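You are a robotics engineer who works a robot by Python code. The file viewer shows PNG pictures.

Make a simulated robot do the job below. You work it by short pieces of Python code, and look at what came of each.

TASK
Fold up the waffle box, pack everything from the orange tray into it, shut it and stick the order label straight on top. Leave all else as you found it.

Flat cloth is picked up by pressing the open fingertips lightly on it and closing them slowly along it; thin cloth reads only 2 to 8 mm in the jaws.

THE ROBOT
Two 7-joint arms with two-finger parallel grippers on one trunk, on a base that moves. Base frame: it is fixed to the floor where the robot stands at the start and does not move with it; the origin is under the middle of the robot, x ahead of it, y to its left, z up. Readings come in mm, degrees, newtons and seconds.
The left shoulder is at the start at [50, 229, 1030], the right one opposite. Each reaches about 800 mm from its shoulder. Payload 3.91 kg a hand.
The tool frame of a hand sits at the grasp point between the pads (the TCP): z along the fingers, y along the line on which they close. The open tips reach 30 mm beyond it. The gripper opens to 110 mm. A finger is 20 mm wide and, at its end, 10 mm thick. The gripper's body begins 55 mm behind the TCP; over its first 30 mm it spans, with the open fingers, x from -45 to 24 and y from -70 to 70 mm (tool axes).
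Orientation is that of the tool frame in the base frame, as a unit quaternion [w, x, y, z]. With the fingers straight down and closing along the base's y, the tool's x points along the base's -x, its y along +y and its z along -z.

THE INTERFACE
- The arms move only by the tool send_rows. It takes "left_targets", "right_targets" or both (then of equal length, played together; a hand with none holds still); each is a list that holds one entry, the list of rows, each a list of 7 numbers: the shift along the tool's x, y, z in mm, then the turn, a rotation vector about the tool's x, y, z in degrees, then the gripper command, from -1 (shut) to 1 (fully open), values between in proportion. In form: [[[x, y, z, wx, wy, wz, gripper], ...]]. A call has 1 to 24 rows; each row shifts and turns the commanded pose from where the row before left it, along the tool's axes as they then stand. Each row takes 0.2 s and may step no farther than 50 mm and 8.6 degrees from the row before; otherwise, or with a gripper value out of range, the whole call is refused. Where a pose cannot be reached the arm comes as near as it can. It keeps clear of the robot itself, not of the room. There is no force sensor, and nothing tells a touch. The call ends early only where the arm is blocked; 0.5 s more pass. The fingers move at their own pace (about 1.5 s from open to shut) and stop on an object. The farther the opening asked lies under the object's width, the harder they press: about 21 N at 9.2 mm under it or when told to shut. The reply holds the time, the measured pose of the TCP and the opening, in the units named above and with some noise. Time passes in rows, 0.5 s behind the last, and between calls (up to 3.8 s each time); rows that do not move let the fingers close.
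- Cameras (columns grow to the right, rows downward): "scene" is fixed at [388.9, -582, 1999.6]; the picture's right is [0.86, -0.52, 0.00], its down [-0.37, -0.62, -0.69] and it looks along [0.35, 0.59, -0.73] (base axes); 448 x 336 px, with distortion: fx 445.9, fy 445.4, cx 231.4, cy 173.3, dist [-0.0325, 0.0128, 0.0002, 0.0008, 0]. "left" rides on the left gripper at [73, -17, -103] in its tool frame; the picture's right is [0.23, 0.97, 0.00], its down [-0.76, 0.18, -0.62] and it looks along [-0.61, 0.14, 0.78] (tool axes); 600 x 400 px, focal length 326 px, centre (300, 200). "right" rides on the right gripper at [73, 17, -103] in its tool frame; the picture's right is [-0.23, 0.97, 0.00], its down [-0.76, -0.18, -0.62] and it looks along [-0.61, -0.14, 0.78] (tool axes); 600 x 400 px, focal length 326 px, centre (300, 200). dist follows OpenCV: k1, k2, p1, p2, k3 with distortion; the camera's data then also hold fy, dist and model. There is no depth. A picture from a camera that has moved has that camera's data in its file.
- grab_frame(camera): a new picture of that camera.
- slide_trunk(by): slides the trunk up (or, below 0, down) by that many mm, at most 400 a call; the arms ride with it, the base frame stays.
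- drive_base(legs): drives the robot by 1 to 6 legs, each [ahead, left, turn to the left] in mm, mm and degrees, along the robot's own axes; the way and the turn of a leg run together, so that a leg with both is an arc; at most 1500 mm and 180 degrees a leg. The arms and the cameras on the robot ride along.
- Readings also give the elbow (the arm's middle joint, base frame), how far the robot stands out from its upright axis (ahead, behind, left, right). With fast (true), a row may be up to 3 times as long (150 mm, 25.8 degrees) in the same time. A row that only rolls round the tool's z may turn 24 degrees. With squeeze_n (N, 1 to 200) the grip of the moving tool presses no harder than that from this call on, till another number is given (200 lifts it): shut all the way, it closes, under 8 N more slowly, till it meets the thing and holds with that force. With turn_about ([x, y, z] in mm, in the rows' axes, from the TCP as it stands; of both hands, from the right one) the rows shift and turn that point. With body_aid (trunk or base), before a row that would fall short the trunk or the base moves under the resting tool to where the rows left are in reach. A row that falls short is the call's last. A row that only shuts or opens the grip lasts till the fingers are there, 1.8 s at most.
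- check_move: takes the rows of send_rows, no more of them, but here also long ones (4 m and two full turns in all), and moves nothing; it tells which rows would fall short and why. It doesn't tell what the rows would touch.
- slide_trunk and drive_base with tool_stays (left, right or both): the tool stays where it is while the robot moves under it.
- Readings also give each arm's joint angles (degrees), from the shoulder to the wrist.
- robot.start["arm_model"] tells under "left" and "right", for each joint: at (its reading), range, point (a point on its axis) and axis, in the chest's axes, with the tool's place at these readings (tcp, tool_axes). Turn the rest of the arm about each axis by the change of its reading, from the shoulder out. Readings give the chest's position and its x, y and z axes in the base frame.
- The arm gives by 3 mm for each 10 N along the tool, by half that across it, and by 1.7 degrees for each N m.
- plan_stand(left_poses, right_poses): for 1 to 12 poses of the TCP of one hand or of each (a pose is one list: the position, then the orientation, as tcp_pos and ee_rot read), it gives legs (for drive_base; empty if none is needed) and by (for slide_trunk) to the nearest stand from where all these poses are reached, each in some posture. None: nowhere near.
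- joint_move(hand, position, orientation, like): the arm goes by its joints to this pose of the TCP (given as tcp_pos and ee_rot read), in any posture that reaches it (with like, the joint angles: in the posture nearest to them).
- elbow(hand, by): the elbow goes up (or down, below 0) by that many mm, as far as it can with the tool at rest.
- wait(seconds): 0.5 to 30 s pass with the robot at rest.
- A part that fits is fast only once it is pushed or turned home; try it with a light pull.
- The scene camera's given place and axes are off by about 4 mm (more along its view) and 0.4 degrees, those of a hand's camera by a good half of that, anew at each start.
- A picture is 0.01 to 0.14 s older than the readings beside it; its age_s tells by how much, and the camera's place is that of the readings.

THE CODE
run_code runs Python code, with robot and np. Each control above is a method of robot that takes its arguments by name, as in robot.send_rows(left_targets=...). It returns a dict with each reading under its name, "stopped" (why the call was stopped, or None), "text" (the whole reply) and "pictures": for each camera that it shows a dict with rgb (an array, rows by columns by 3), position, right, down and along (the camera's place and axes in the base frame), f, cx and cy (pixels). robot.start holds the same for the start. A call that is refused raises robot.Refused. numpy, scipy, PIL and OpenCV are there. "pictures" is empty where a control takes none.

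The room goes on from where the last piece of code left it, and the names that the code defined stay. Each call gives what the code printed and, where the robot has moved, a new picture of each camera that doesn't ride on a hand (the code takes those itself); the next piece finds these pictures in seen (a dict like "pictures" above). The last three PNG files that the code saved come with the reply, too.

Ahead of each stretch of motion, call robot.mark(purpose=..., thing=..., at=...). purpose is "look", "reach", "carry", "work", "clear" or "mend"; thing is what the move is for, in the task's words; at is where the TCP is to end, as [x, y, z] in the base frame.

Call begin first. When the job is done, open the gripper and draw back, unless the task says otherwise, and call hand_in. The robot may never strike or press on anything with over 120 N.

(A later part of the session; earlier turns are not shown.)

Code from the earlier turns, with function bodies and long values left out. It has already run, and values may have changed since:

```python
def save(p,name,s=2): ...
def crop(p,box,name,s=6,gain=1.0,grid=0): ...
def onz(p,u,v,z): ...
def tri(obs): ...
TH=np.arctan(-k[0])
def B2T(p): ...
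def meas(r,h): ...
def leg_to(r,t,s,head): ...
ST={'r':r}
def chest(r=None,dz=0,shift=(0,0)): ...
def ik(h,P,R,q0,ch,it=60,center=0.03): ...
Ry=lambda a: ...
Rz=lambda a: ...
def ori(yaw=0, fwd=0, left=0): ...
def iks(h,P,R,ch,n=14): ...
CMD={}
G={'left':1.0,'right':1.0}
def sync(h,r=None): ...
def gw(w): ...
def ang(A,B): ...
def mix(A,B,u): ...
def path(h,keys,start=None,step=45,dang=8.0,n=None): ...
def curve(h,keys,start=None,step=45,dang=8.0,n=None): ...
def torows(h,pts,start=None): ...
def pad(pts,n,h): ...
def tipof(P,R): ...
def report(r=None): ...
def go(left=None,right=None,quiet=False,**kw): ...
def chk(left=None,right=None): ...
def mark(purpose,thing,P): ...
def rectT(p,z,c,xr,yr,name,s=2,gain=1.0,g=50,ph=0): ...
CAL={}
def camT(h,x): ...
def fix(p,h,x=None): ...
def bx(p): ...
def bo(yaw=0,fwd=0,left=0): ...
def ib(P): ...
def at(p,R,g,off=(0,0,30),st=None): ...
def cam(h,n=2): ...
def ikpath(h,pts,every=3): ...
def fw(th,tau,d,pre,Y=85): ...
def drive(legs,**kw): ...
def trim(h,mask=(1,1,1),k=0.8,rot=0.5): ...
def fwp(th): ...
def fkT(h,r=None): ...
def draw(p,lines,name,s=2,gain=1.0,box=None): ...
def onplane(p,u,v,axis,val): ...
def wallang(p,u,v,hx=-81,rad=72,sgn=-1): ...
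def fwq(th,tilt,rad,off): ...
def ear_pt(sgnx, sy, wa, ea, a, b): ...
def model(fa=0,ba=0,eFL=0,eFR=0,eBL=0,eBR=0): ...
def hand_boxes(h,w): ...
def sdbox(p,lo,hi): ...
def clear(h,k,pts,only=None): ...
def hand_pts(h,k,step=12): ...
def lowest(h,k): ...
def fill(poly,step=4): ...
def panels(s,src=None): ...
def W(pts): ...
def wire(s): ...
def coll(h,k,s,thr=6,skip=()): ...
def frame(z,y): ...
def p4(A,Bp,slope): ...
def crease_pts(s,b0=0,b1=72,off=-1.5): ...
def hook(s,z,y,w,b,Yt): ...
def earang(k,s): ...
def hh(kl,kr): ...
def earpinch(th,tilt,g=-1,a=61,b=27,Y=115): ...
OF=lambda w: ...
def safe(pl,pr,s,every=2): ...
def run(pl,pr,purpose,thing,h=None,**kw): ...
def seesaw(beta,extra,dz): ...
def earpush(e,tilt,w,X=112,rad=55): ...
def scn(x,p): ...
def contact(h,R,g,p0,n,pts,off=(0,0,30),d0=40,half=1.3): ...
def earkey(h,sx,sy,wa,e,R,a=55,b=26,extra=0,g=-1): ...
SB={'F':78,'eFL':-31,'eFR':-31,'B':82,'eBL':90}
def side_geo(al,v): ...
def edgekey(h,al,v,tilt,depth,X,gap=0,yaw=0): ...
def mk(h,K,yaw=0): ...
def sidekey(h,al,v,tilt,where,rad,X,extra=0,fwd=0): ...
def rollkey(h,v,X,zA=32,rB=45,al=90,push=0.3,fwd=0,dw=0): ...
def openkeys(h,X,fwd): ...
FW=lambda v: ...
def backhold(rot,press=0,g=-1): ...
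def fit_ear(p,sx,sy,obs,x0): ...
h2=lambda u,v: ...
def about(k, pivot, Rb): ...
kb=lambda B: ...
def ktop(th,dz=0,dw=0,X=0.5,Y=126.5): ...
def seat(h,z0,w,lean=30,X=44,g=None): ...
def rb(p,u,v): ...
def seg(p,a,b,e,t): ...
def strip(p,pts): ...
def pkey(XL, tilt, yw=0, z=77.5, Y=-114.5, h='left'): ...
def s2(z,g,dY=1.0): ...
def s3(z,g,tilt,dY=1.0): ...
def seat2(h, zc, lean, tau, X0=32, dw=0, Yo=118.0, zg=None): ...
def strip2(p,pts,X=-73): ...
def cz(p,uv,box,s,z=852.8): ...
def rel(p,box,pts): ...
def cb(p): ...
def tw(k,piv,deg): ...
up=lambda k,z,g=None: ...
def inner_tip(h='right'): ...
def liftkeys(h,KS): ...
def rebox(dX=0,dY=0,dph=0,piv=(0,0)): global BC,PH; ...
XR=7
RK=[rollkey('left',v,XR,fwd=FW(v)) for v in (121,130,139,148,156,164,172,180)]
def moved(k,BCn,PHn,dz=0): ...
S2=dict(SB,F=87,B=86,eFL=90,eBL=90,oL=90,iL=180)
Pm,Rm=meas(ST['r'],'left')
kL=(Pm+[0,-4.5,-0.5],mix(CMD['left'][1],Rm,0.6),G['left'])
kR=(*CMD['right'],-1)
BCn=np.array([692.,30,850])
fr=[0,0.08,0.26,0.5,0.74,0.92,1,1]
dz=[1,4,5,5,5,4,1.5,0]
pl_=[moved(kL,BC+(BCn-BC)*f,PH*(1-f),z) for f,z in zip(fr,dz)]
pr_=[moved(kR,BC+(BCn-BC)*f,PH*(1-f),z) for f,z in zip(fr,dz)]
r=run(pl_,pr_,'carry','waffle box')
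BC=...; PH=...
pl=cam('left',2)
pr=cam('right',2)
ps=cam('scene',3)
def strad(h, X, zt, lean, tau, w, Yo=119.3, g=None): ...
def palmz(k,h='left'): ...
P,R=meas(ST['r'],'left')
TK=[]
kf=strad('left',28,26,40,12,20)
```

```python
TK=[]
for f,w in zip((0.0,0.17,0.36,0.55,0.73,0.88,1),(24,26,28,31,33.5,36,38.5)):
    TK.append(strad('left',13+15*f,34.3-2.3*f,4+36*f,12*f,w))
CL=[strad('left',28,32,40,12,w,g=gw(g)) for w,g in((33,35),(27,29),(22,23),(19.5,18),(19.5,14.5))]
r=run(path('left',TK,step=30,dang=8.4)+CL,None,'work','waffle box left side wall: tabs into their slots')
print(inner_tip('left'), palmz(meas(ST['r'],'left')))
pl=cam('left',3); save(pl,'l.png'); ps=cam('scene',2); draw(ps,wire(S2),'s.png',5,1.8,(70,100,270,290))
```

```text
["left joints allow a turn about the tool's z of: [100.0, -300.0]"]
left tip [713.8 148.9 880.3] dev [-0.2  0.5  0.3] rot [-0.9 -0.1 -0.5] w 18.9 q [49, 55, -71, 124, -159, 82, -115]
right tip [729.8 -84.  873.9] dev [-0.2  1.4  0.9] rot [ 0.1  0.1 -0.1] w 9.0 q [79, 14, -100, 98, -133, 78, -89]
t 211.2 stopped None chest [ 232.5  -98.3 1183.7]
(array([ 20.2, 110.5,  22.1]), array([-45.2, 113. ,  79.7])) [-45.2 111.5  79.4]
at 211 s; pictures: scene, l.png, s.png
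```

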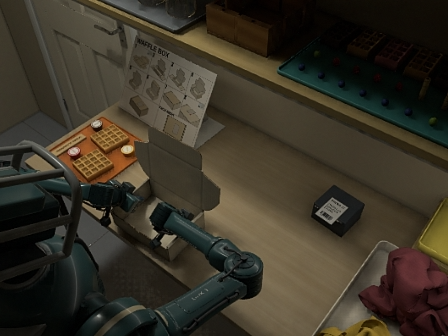

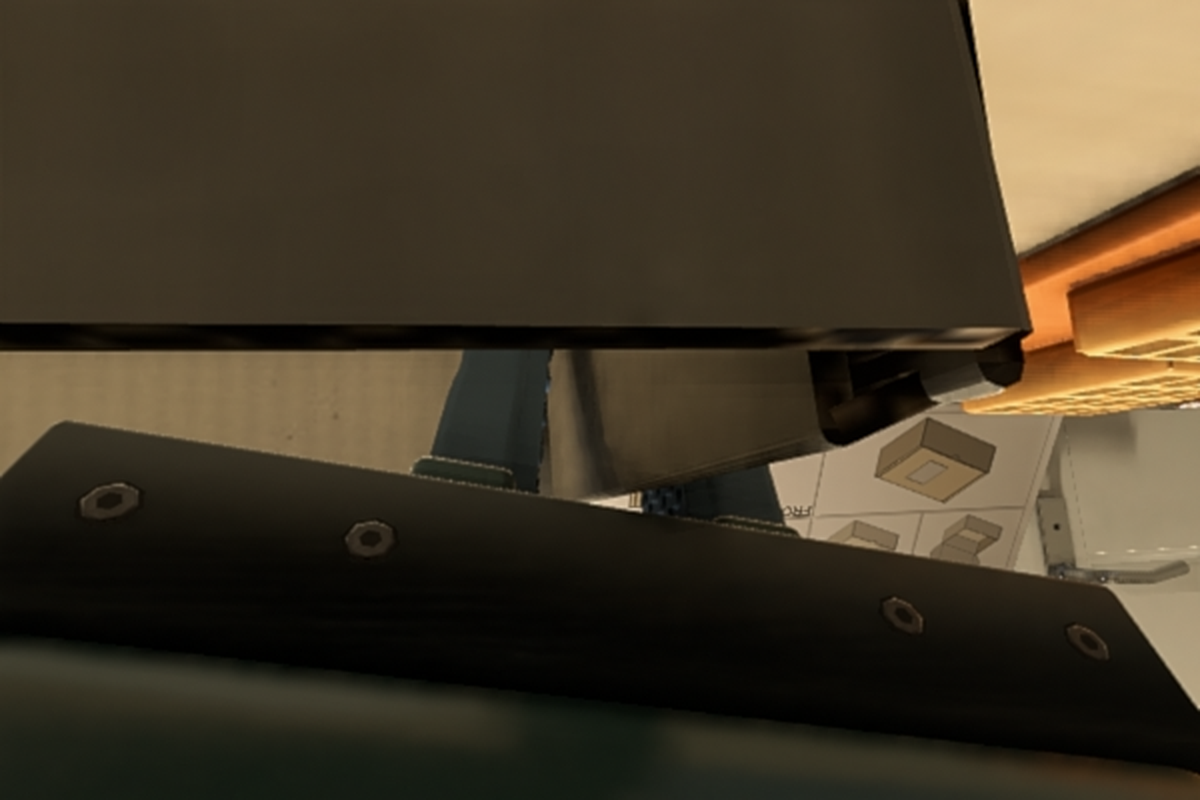

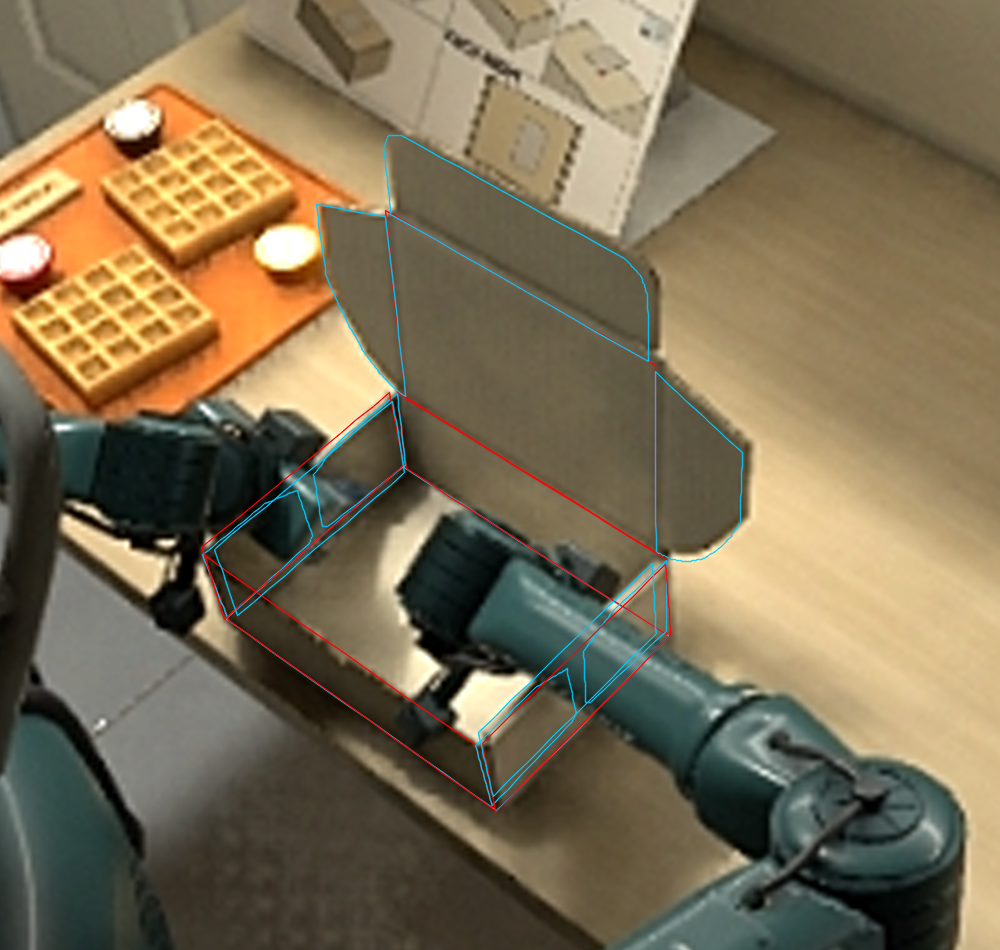

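```python
print(strip2(pl,[h2(930,388),h2(838,428)]), cb(pl))
P,R=CMD['left']; mark('work','waffle box left side wall: tabs into their slots',P)
r=go([(P+[0,0.5,0.5],R,gw(8))],None)
print(inner_tip('left'), palmz(meas(ST['r'],'left')))
pl=cam('left',3); crop(pl,(370,130,570,270),'c.png',6,3,10)
```

```text
(159.0, [array([120.9,  72.3]), array([114.4,  74.8])]) [-109.27281316   93.46560869   79.42789064]
["left joints allow a turn about the tool's z of: [100.0, -300.0]"]
left tip [713.8 148.9 880.5] dev [-0.2  0.3  0.1] rot [-1.6 -0.2 -0.5] w 16.4 q [48, 56, -71, 124, -158, 81, -115]
right tip [729.9 -84.4 873.9] dev [-0.1  1.1  0.9] rot [0.1 0.2 0. ] w 9.0 q [79, 14, -100, 98, -133, 78, -90]
t 211.9 stopped None chest [ 232.3  -98.3 1183.7]
(array([ 20.2, 111.7,  22.7]), array([-45.2, 113.6,  79.9])) [-45.2 111.5  79.5]
at 212 s; pictures: scene, c.png
```

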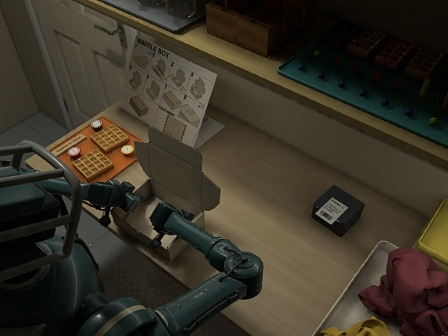

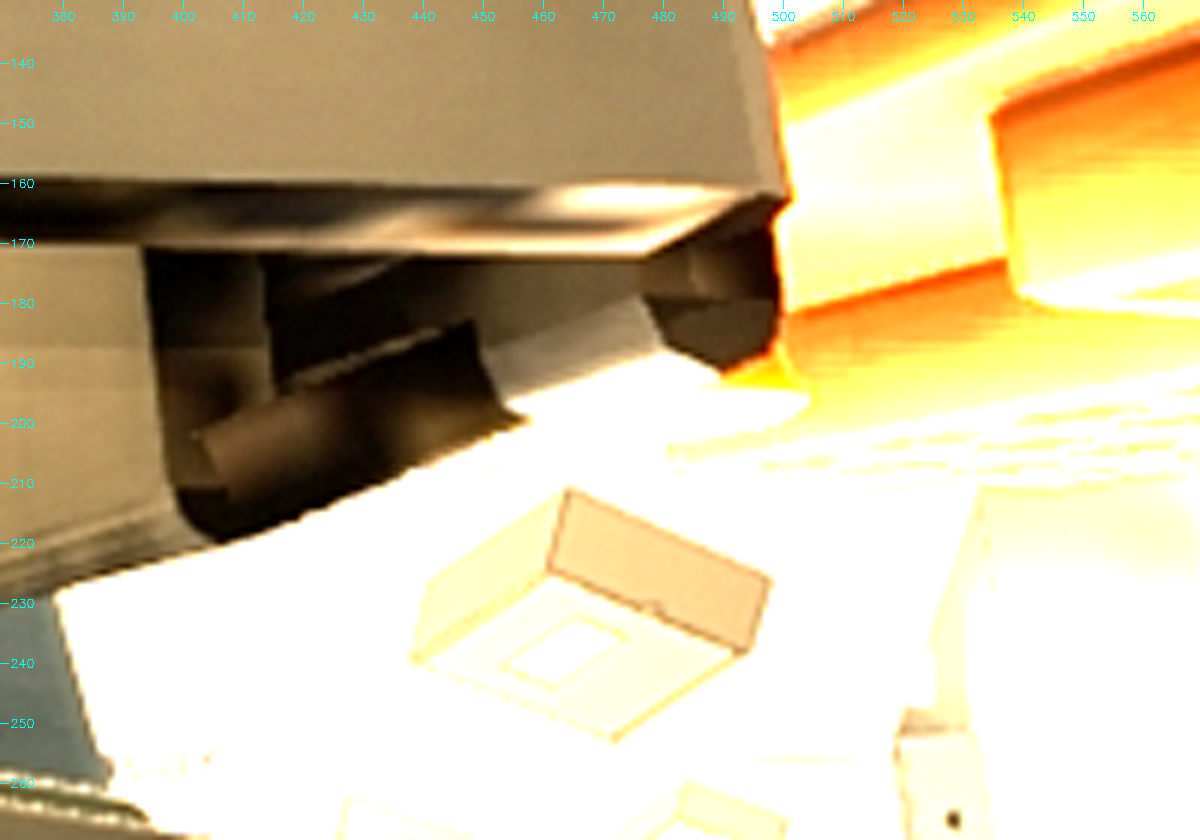

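```python
kk=(*CMD['left'],G['left'])
rows=[up(kk,-3),up(kk,-7,gw(14.5)),up(kk,-11,gw(14.5)),up(kk,-15,gw(14.5)),up(kk,-18,gw(14.5))]
mark('work','waffle box left side wall: tabs into their slots',rows[-1][0])
r=go(rows,None)
print(inner_tip('left'), palmz(meas(ST['r'],'left')))
pl=cam('left',3); crop(pl,(370,130,570,270),'c.png',6,3,10)
```

```text
["left joints allow a turn about the tool's z of: [100.0, -290.0]"]
left tip [713.1 149.3 876. ] dev [-0.9  0.2 13.4] rot [-0.7 -0.4 -0.3] w 18.7 q [48, 55, -72, 123, -160, 81, -115]
right tip [729.9 -84.4 873.9] dev [-0.1  1.1  0.9] rot [ 0.1  0.1 -0.1] w 9.0 q [79, 14, -100, 98, -133, 78, -90]
t 213.3 stopped None chest [ 229.9  -96.8 1183.6]
(array([ 19.6, 111.1,  17.8]), array([-46.1, 113. ,  74.9])) [-46.1 111.5  74.6]
at 214 s; pictures: scene, c.png
```

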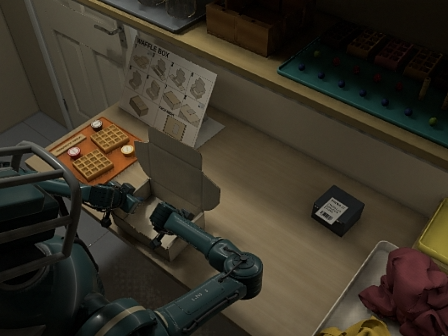

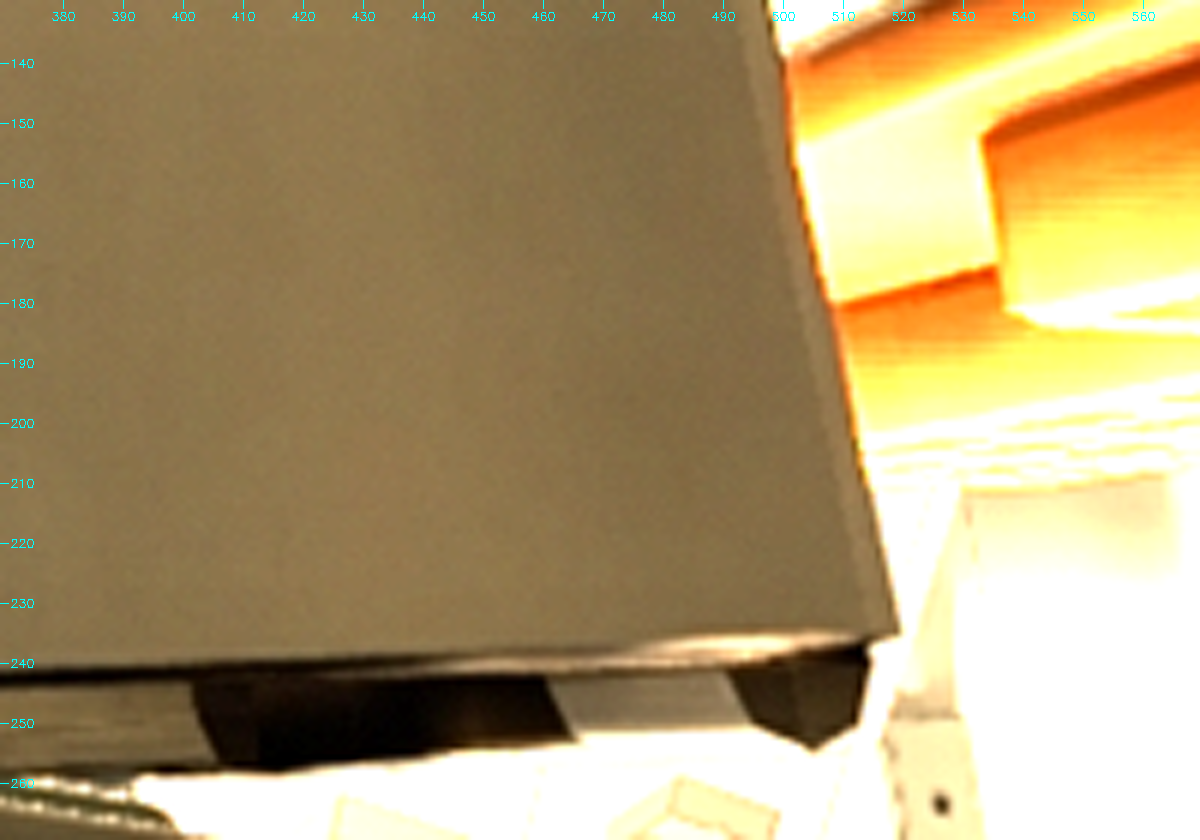

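```python
mark('work','waffle box left side wall: tabs into their slots',kk[0]-[0,0,19])
r=go([up(kk,-19,gw(18.5))],None); print(palmz(meas(ST['r'],'left')))
pl=cam('left',2); crop(pl,(370,160,570,300),'c.png',6,3,10)
Pm,Rm=meas(ST['r'],'left'); K1=(Pm.copy(),CMD['left'][1],gw(44))
k1=up(K1,-5,gw(30)); k2=up(K1,3,gw(44)); k3=at([20,114.5,52],bo(0,28,0),gw(44))
pl_=[k1,k2]+curve('left',[k3],start=k2,step=20,dang=7)
r=run(pl_,None,'clear','waffle box left side wall')
pl=cam('left',3); ps=cam('scene',3); save(pl,'l.png'); draw(ps,wire(S2),'s.png',5,1.8,(70,100,270,290))
```

```text
["left joints allow a turn about the tool's z of: [100.0, -290.0]"]
left tip [712.2 149.9 872.6] dev [-1.3  0.8 11.5] rot [-0.7  1.  -0.2] w 19.8 q [48, 55, -72, 122, -158, 81, -115]
right tip [729.7 -84.5 873.9] dev [-0.3  0.9  0.9] rot [ 0.1  0.1 -0.1] w 9.0 q [79, 14, -100, 98, -133, 78, -90]
t 214.5 stopped None chest [ 230.1  -96.6 1183.4]
[-45.9 111.5  72.9]
["left joints allow a turn about the tool's z of: [60.0, -330.0]"]
left tip [705.8 145.3 901.4] dev [-0.1  0.6 -0.6] rot [-0.   0.1 -0.1] w 43.9 q [53, 58, -64, 121, -133, 79, -120]
right tip [729.7 -83.9 873.9] dev [-0.3  1.6  0.9] rot [-0.   0.1 -0.1] w 9.0 q [79, 14, -100, 98, -133, 78, -89]
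t 215.9 stopped None chest [ 232.1  -99.4 1183.2]
at 216 s; pictures: scene, c.png, l.png, s.png
```

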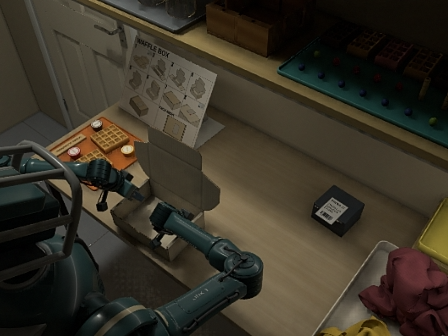

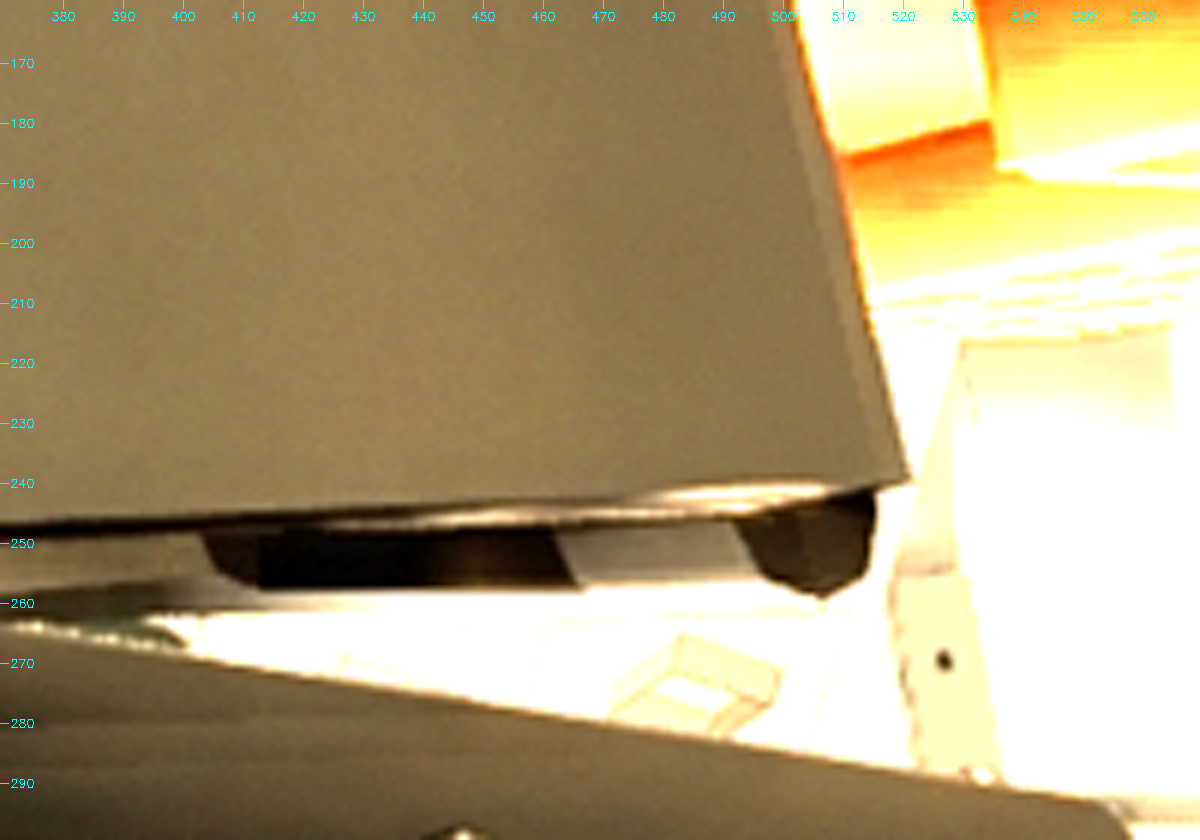

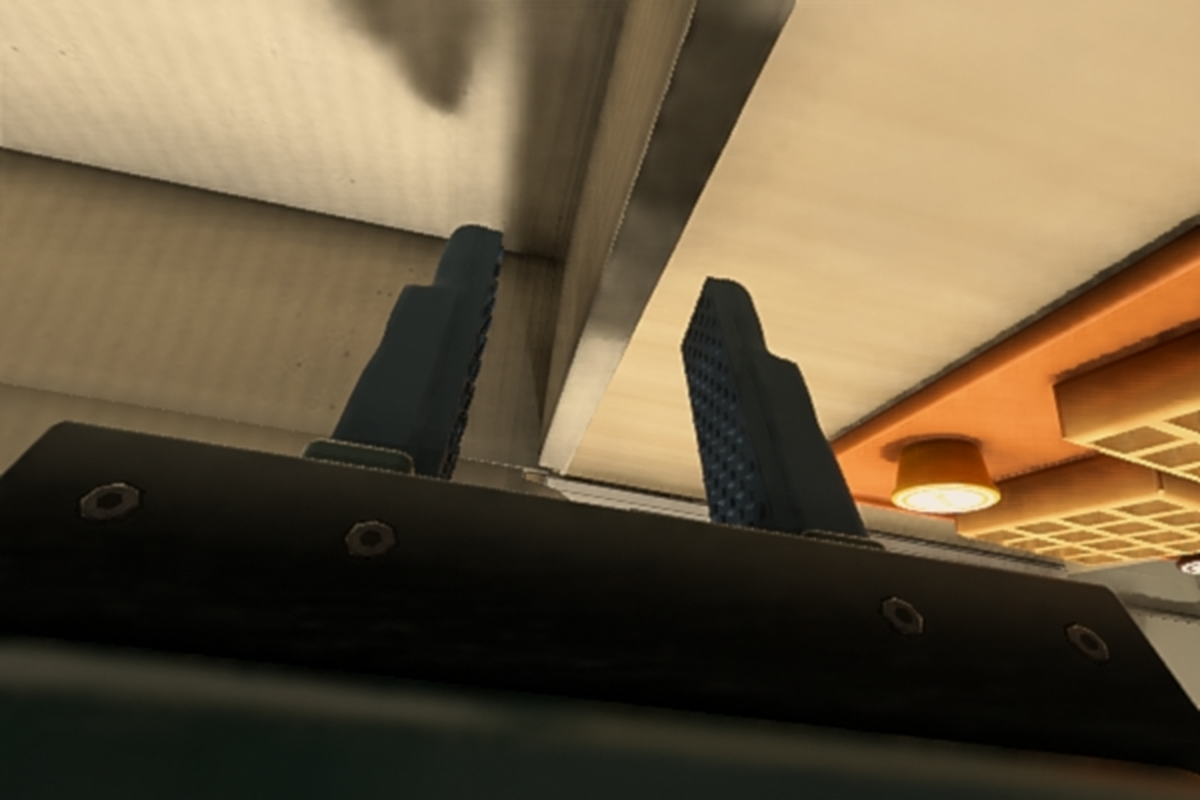

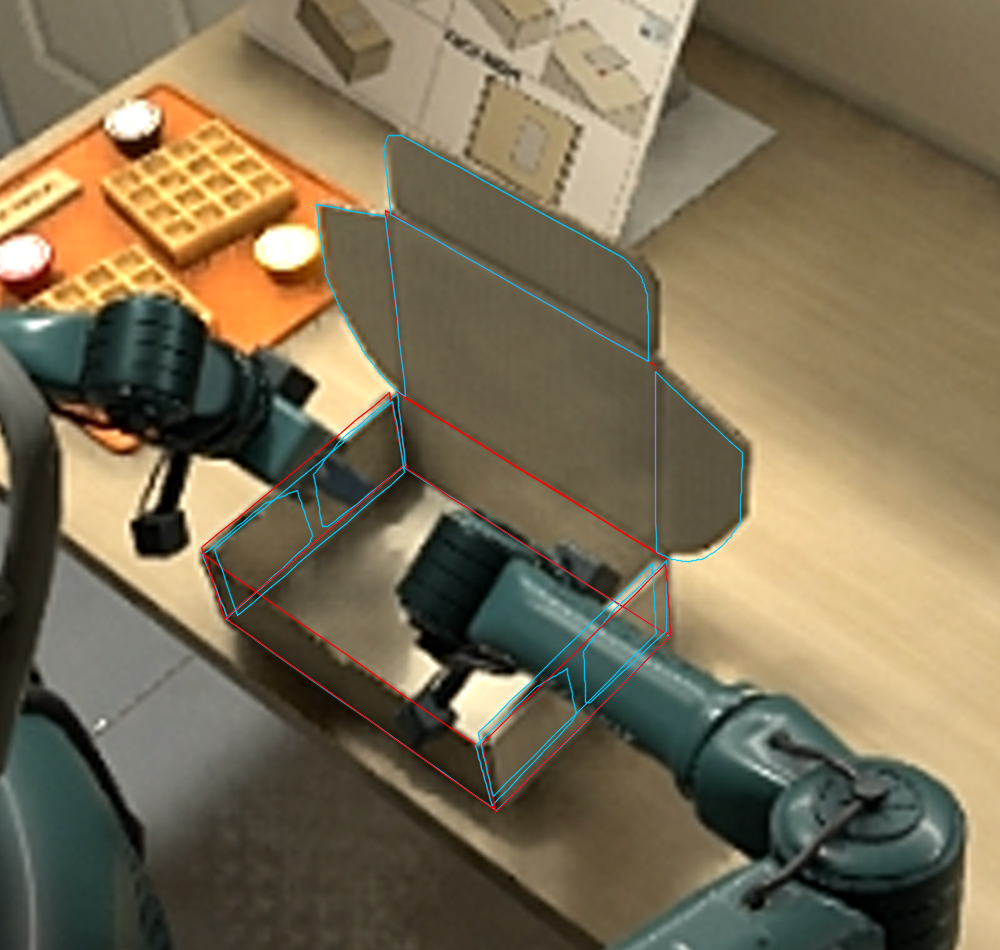

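```python
print(CAL)
ps=cam('scene',6)
crop(ps,(40,105,160,200),'c.png',10,1.3,10)
rectT(ps,880,(790,470),(-200,200),(-200,200),'t.png',2.5,1.2,50,0)
```

```text
{'left': array([ 1.39050132, -1.06245761,  5.58756561, -0.24243588, -0.16214486,
       -0.2973169 ]), 'right': array([ 1.56264173,  1.57472372,  2.23555178, -0.2243769 ,  0.15354452,
        0.07287074]), 'scene': array([ 4.91199026,  1.82880524, -0.31203006, -0.12762111,  0.05140581,
       -0.08289022])}
at 216 s; pictures: c.png, t.png
```

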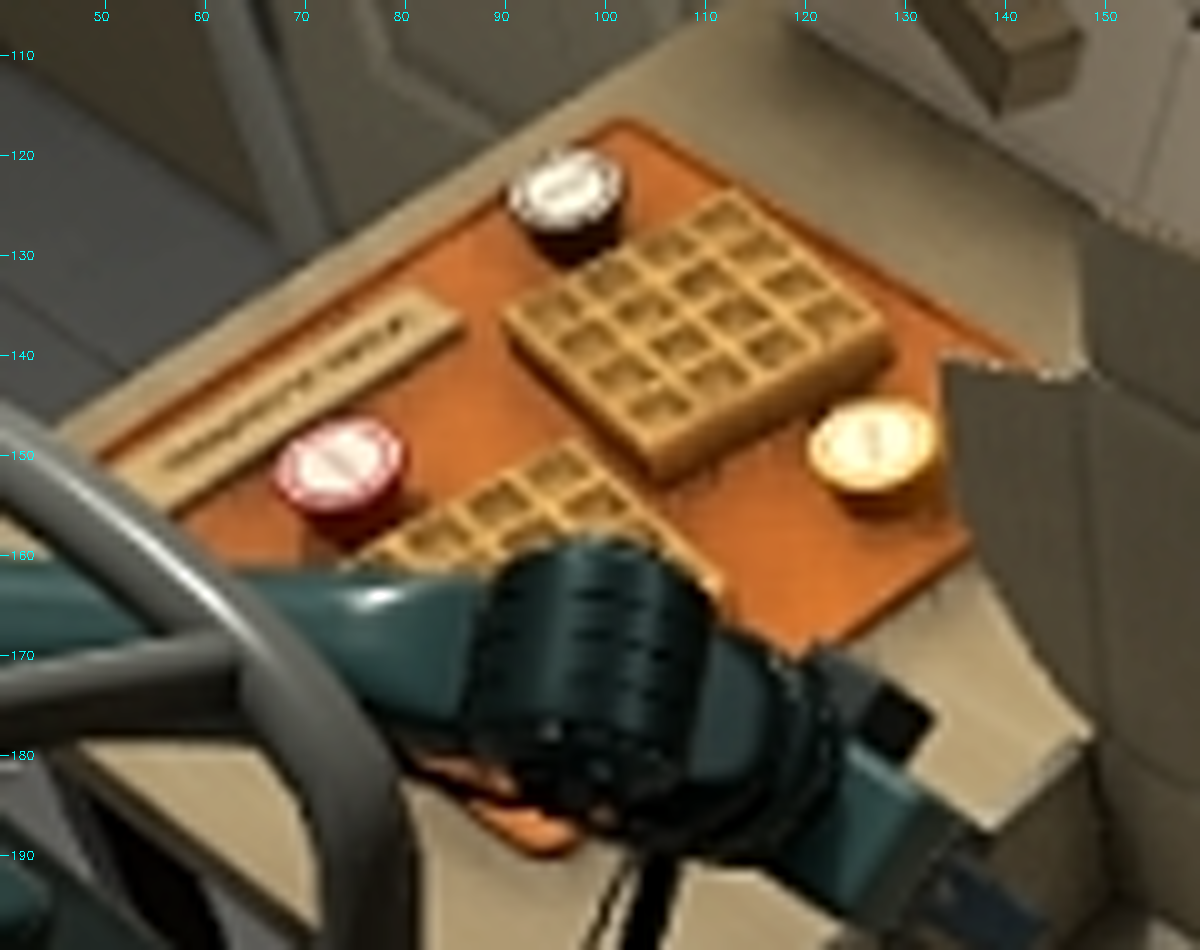

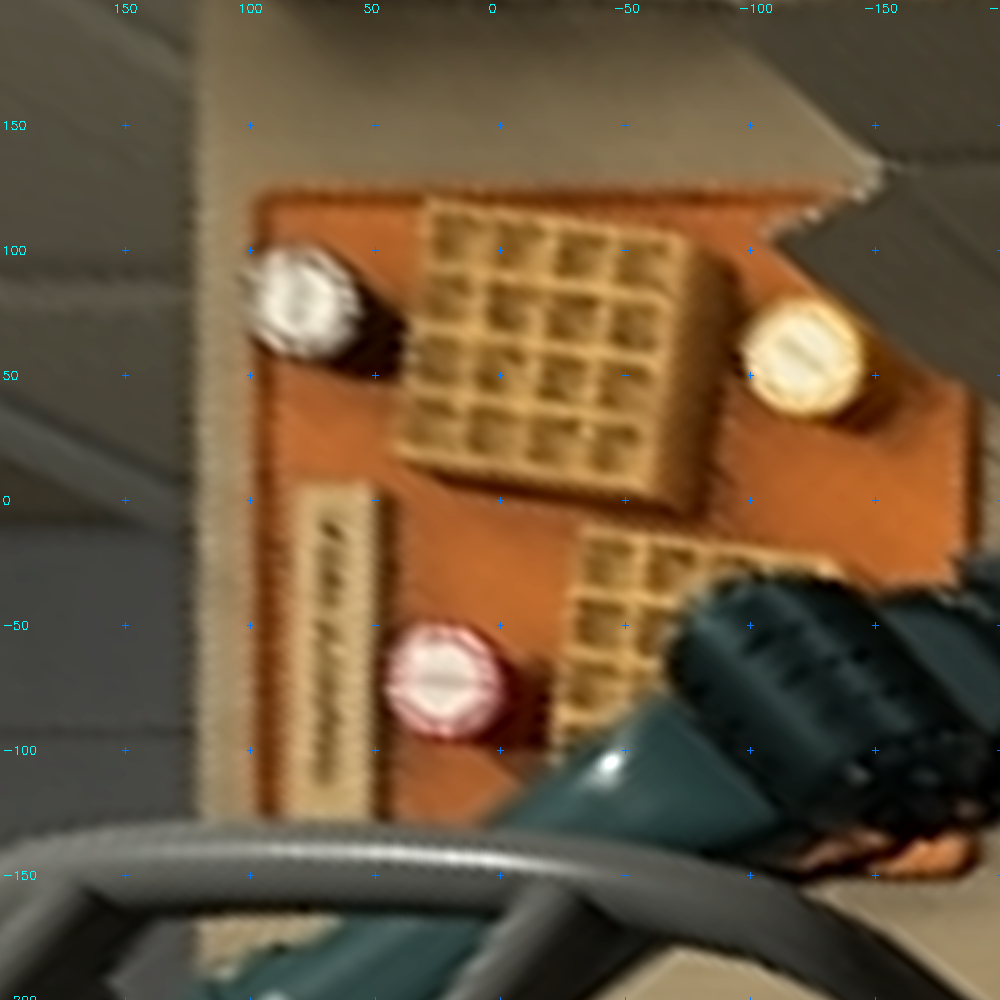

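```python
SB=dict(F=87,B=86,eFL=90,eBL=90,eFR=90,eBR=90,oL=90,iL=180,oR=90,iR=180,lid=0)
def tk(p,R,g,off=(0,0,30)): return (np.array(p,float)-R@np.array(off,float),R,g)
Pr,Rr=CMD['right']
k0=(Pr,Rr,gw(34))
pr_=[k0,k0]+curve('right',[at([22,-116,62],Rr,gw(34)),at([0,-125,105],Rr,gw(34)),tk([630,-250,985],ori(0,33,0),gw(34)),tk([600,-410,985],ori(0,35,0),gw(34))],start=k0,step=45)
pl_=curve('left',[at([8,118,95],CMD['left'][1],gw(64)),tk([715,215,1000],ori(0,20,0),gw(64)),tk([735,270,1010],ori(0,14,0),gw(64))],step=25,n=len(pr_))
safe(pl_,pr_,SB,1); print(ikpath('left',pl_),ikpath('right',pr_))
r=run(pl_,pr_,'clear','waffle box',h='right')
x,y,hd=ST['r']['robot x, y, heading']; b=B2T([x,y,0]); print(b,hd,np.degrees(TH))
leg=leg_to(ST['r'],b[0],80,np.degrees(TH)); print(leg)
ps=cam('scene',2); save(ps,'s.png')
```

```text
rows 12 hand-hand 91.9 low {'left': 62.9, 'right': 18.0} near {}
(np.float64(19.8), array([  95.,   67.,  -89.,   99.,  -94.,   83., -148.])) (np.float64(-30.4), array([  74.,   95.,  -80.,  144., -124.,   66., -119.]))
NOT RUN: right hand would fall short: row 9, 10, 11, 12 (row 9: joint 4 at its end (1 is at the shoulder); short by 8.0 mm and 0.0 degrees; the last pose is in reach with the trunk moved by 100.0 mm; with body_aid the robot looks for a place from which the rows are in reach)
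[237.98157686 -98.59786548   0.        ] 20.8 20.25760831892827
[0.8453501925976304, 178.59653172255693, -0.5423916810717309]
at 216 s; pictures: scene, s.png
```

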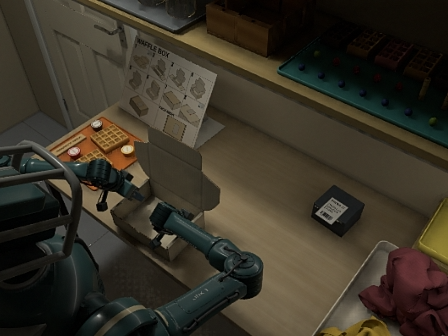

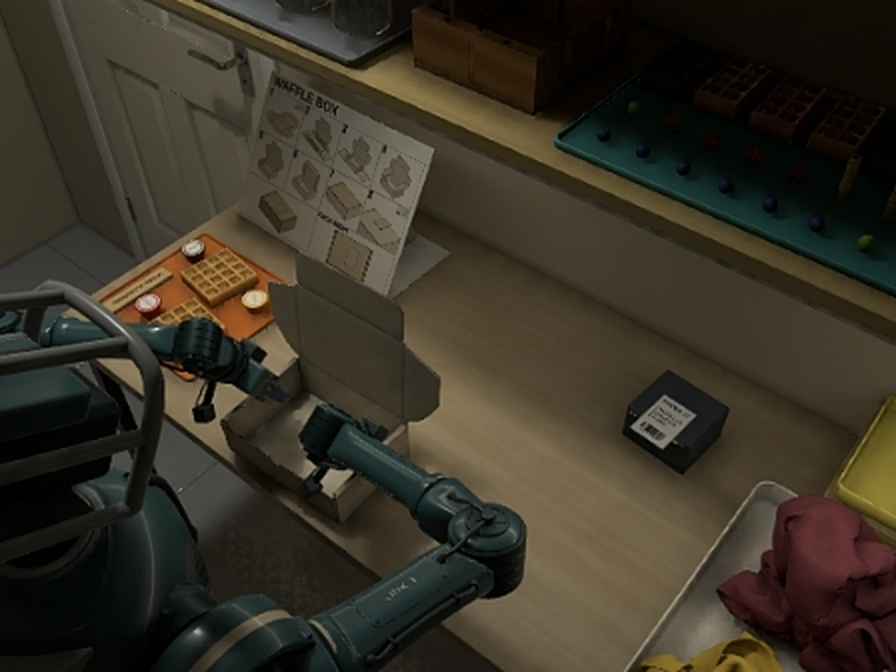

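```python
pr_=[k0,k0]+curve('right',[at([24,-116,62],Rr,gw(34)),at([8,-125,105],Rr,gw(34)),tk([685,-250,975],ori(0,27,0),gw(34)),tk([690,-410,975],ori(0,25,0),gw(34))],start=k0,step=45)
pl_=curve('left',[at([8,118,95],CMD['left'][1],gw(64)),tk([715,215,1000],ori(0,20,0),gw(64)),tk([735,270,1010],ori(0,14,0),gw(64))],step=25,n=len(pr_))
safe(pl_,pr_,SB,1); print(ikpath('left',pl_),ikpath('right',pr_))
r=run(pl_,pr_,'clear','waffle box',h='right')
if r is not None:
    leg=leg_to(ST['r'],238,80,np.degrees(TH)); mark('reach','orange tray',CMD['left'][0]+[0,178,0]); r=drive([leg]); print(r['robot x, y, heading'])
ps=cam('scene',3); save(ps,'s.png'); pl=cam('left',3); save(pl,'l.png')
```

```text
rows 12 hand-hand 91.9 low {'left': 62.9, 'right': 18.0} near {}
(np.float64(19.8), array([  95.,   67.,  -89.,   99.,  -94.,   83., -148.])) (np.float64(16.5), array([  86.,   75.,  -88.,  123., -111.,   73., -128.]))
["left joints allow a turn about the tool's z of: [20.0, -330.0]", "right joints allow a turn about the tool's z of: [300.0, -40.0]"]
left tip [ 735.9  271.  1009.3] dev [ 0.9  1.  -0.7] rot [-0.   0.1  0.2] w 63.8 q [68, 64, -54, 99, -104, 95, -150]
right tip [ 691.6 -407.5  974.6] dev [ 1.6  2.4 -0.4] rot [ 0.1 -0.  -0.1] w 34.3 q [88, 75, -90, 123, -111, 73, -128]
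t 218.9 stopped None chest [ 232.3  -99.2 1183.3]
left tip [ 740.5  442.  1008.1] dev [ 0.9 -1.9 -1.9] rot [-0.1  0.   0.1] w 63.8 q [68, 64, -54, 99, -104, 95, -150]
right tip [ 688.6 -235.3  974.2] dev [ 2.   0.3 -0.8] rot [-0.1  0.  -0.1] w 34.3 q [88, 75, -90, 123, -111, 73, -128]
t 220.9 stopped None chest [ 232.6   80.7 1184. ]
[194.6, 153.3, 20.1]
at 221 s; pictures: scene, s.png, l.png
```

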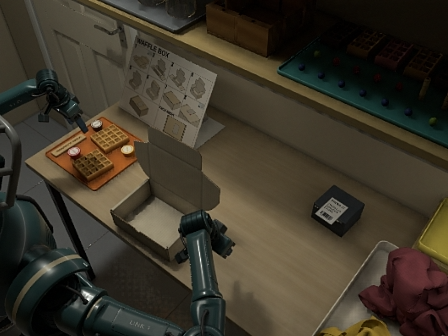

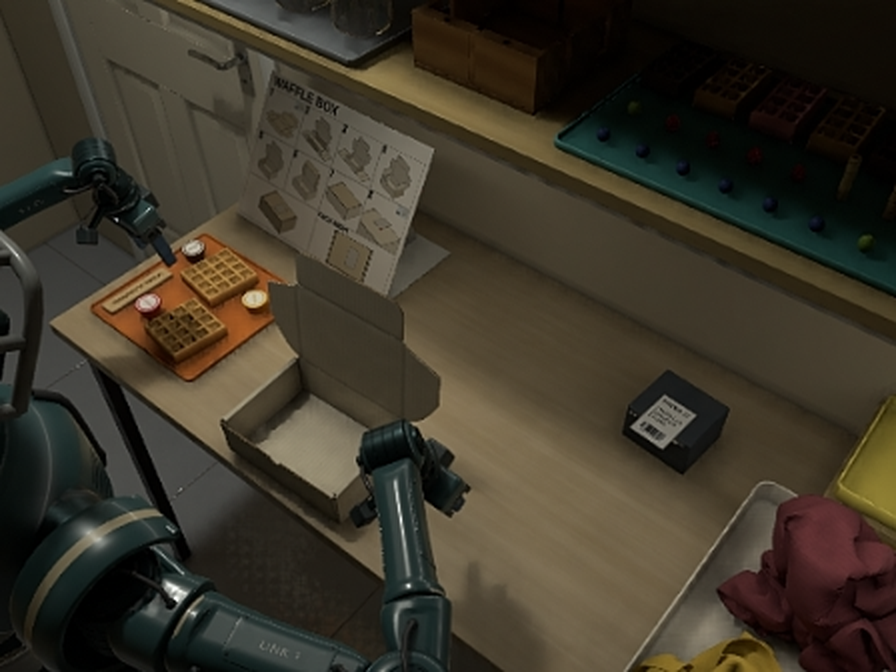

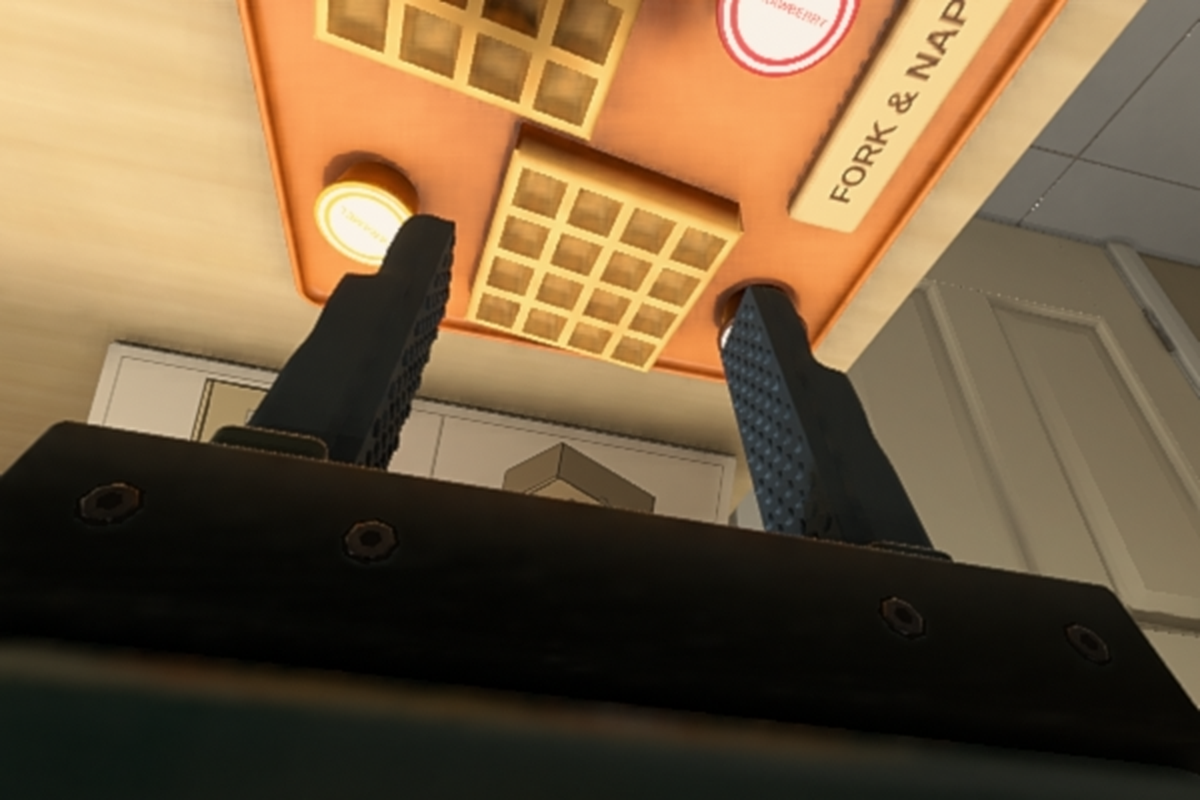

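```python
ps=cam('scene',8); PT0=pl; PS0=ps
crop(ps,(40,105,160,200),'c.png',10,1.3,10)
draw(ps,wire(SB),'s.png',6,1.8,(90,110,250,280))
print(B2T(pl['position']))
```

```text
[ 639.86225849  429.82654178 1116.46267011]
at 221 s; pictures: c.png, s.png
```

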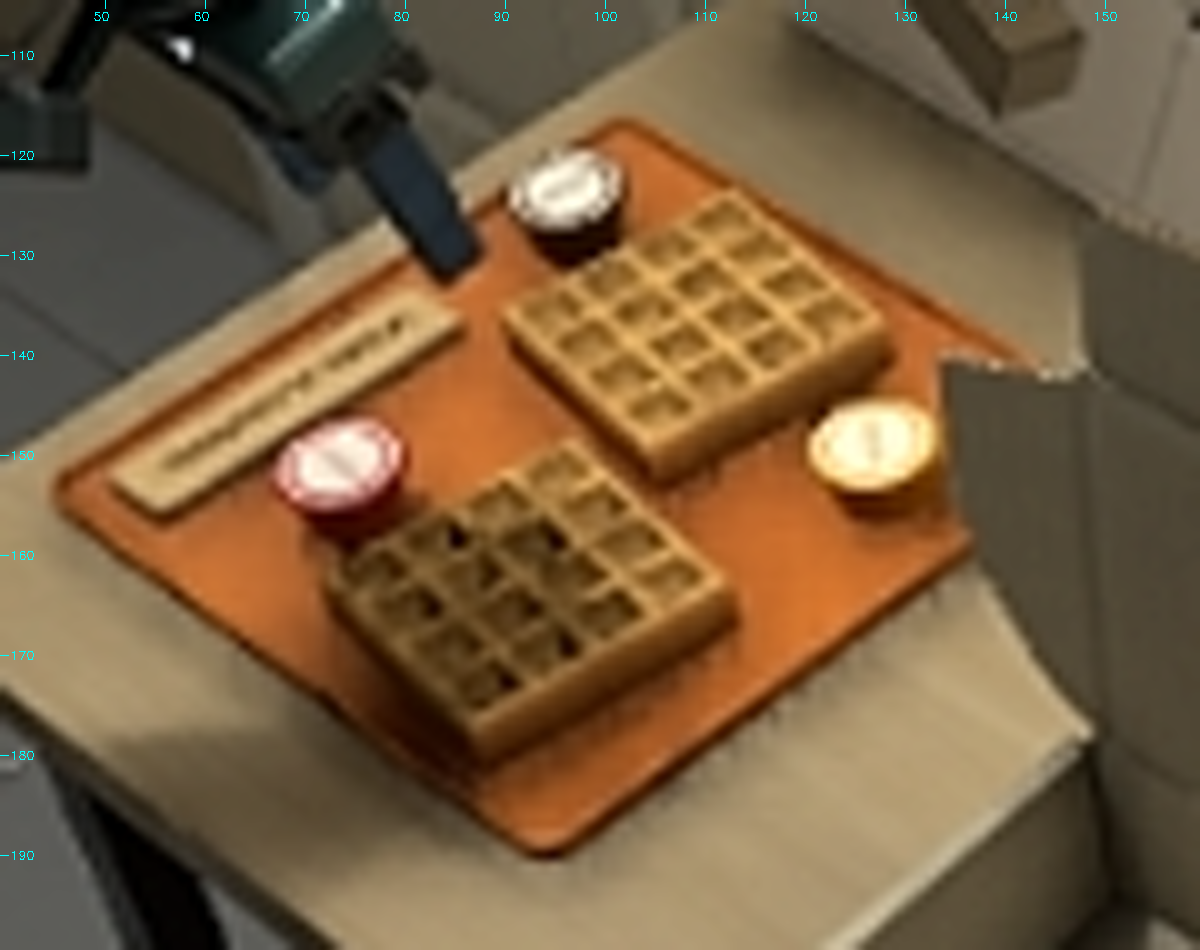

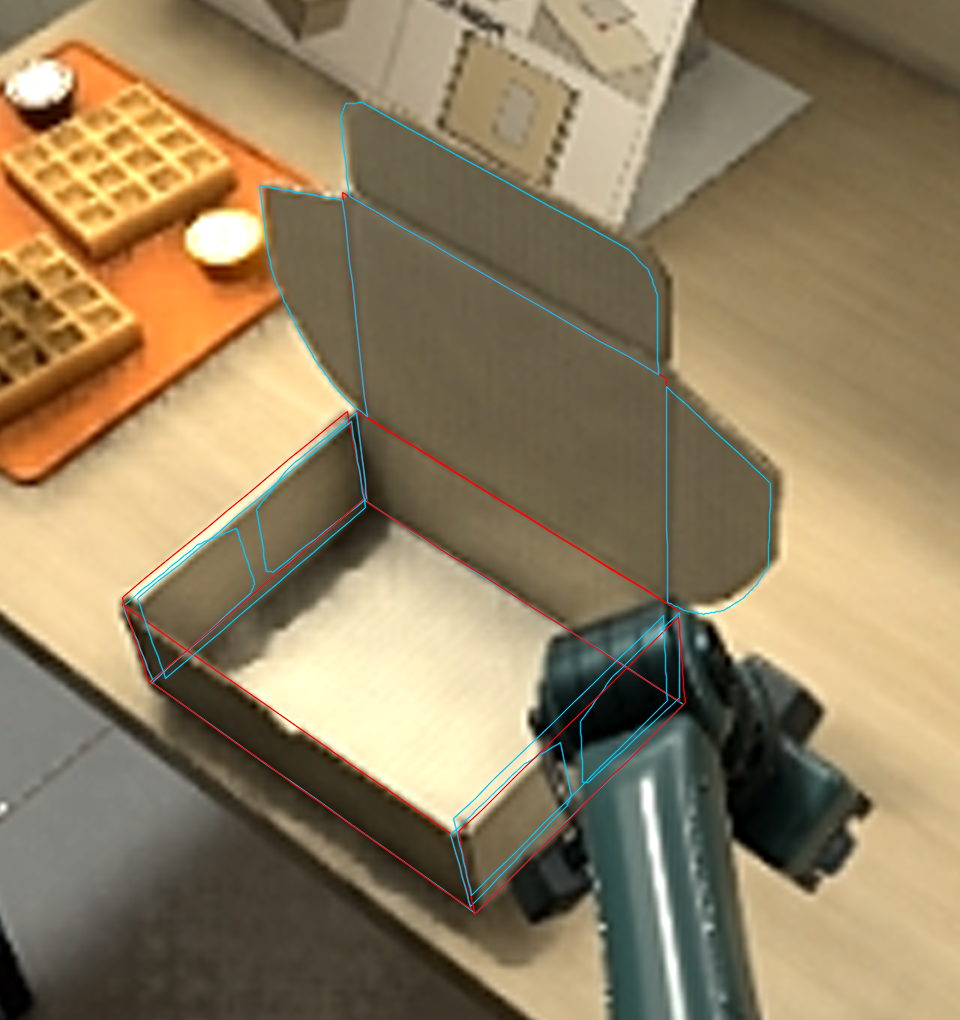

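```python
sc=lambda x,y:(40+x/10-.5,105+y/10-.5)
pts={'W2 nr':((511,159),(654,452)),'W2 nl':((743,233),(502,316)),'W2 fl':((645,371),(733,188)),'W2 fr':((468,316),(888,322)),
'W1 fr':((316,38),(735,585)),'W1 fl':((588,139),(570,435)),'yellow':((364,221),(873,446)),'pink':((787,8),(339,464)),'pk fr':((789,215),(463,322)),'pk fl':((851,232),(410,287))}
T3={}
for n,(a,b) in pts.items():
    X,e=tri([(PT0,*h2(*a)),(PS0,*sc(*b))]); T3[n]=B2T(X); print(n,T3[n].round(1),e)
for a,b in(('W2 nr','W2 nl'),('W2 nl','W2 fl'),('W2 fl','W2 fr'),('W2 fr','W2 nr'),('W1 fr','W1 fl'),('pk fr','pk fl')):
    d=T3[b]-T3[a]; print(a,b,np.linalg.norm(d[:2]).round(1),np.degrees(np.arctan2(d[1],d[0])).round(1))
oz=lambda p,uv,z:B2T(onz(p,*uv,z)).round(1)
for n,b,z in(('dark',(565,189),884),('W1 nr',(478,727),876),('W1 nl',(325,570),876),('pk nr',(160,508),862),('pk nl',(105,473),862)): print(n,oz(PS0,sc(*b),z))
print('pink rim',[oz(PT0,h2(*a),884) for a in((716,10),(859,5),(772,76))])
print('yel rim',[oz(PT0,h2(*a),884) for a in((314,210),(412,225),(355,180),(375,265))])
X,e=tri([(PT0,*h2(521,137)),(PS0,*sc(660,487))]); print('W2 foot',B2T(X),e)
```

```text
W2 nr [797.3 411.4 877.5] [1.7, 1.7]
W2 nl [810.6 516.9 874.6] [0.8, 0.8]
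W2 fl [910.2 499.  880.3] [0.1, 0.1]
W2 fr [898.8 398.8 875.4] [0.2, 0.2]
W1 fr [770.  336.8 875.2] [0.2, 0.2]
W1 fl [781.5 440.3 878.9] [0.3, 0.3]
yellow [847.3 349.3 878.3] [0.0, 0.0]
pink [719.4 495.4 877.7] [0.6, 0.6]
pk fr [804.7 537.4 863.3] [0.1, 0.1]
pk fl [803.9 567.  865.9] [0.6, 0.6]
W2 nr W2 nl 106.3 82.8
W2 nl W2 fl 101.2 -10.2
W2 fl W2 fr 100.9 -96.5
W2 fr W2 nr 102.3 172.9
W1 fr W1 fl 104.0 83.6
pk fr pk fl 29.7 91.7
dark [866.7 545.6 884. ]
W1 nr [667.7 352.4 876. ]
W1 nl [682.2 456.4 876. ]
pk nr [670.5 544.4 862. ]
pk nl [668.9 575.9 862. ]
pink rim [array([723.9, 471.6, 884. ]), array([711.7, 515.2, 884. ]), array([739.4, 497.9, 884. ])]
yel rim [array([842. , 329.8, 884. ]), array([838.8, 372.3, 884. ]), array([821.4, 349. , 884. ]), array([867.4, 354.6, 884. ])]
W2 foot [797.21545823 413.01788479 859.4       ] [2.3, 2.3]
at 221 s; pictures: none, as the robot has not moved
```

```python
ZT0=850
def cupkey(t,s,lean,w,back=0,zt=864.5,yaw=0,ztop=878):
    R=Rz(yaw)@ori(0,lean,0); p=np.array([t,s,ztop])+R[:,2]*((ztop-zt)/np.cos(np.radians(lean))-back)
    return tk(p,R,gw(w))
print(oz(PS0,sc(565,189),878))
kp=cupkey(870,552,25,58,back=45)
pl_=curve('left',[(kp[0]+[-35,-15,35],mix(CMD['left'][1],kp[1],0.7),kp[2]),kp],step=42)
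print(ikpath('left',pl_+[cupkey(870,552,25,58)],1))
r=run(pl_,None,'reach','dark sauce cup')
pl=cam('left',3); save(pl,'l.png')
```

```text
[870.5 552.3 878. ]
(np.float64(-7.2), array([  75.,   51.,  -87.,   51.,  -92.,   52., -172.]))
NOT RUN: left hand would fall short: row 5 (row 5: joint 7 at its end (1 is at the shoulder); short by 3.0 mm and 0.0 degrees; another posture of the arm reaches the last pose; with body_aid the robot looks for a place from which the rows are in reach)
at 221 s; pictures: scene, l.png
```

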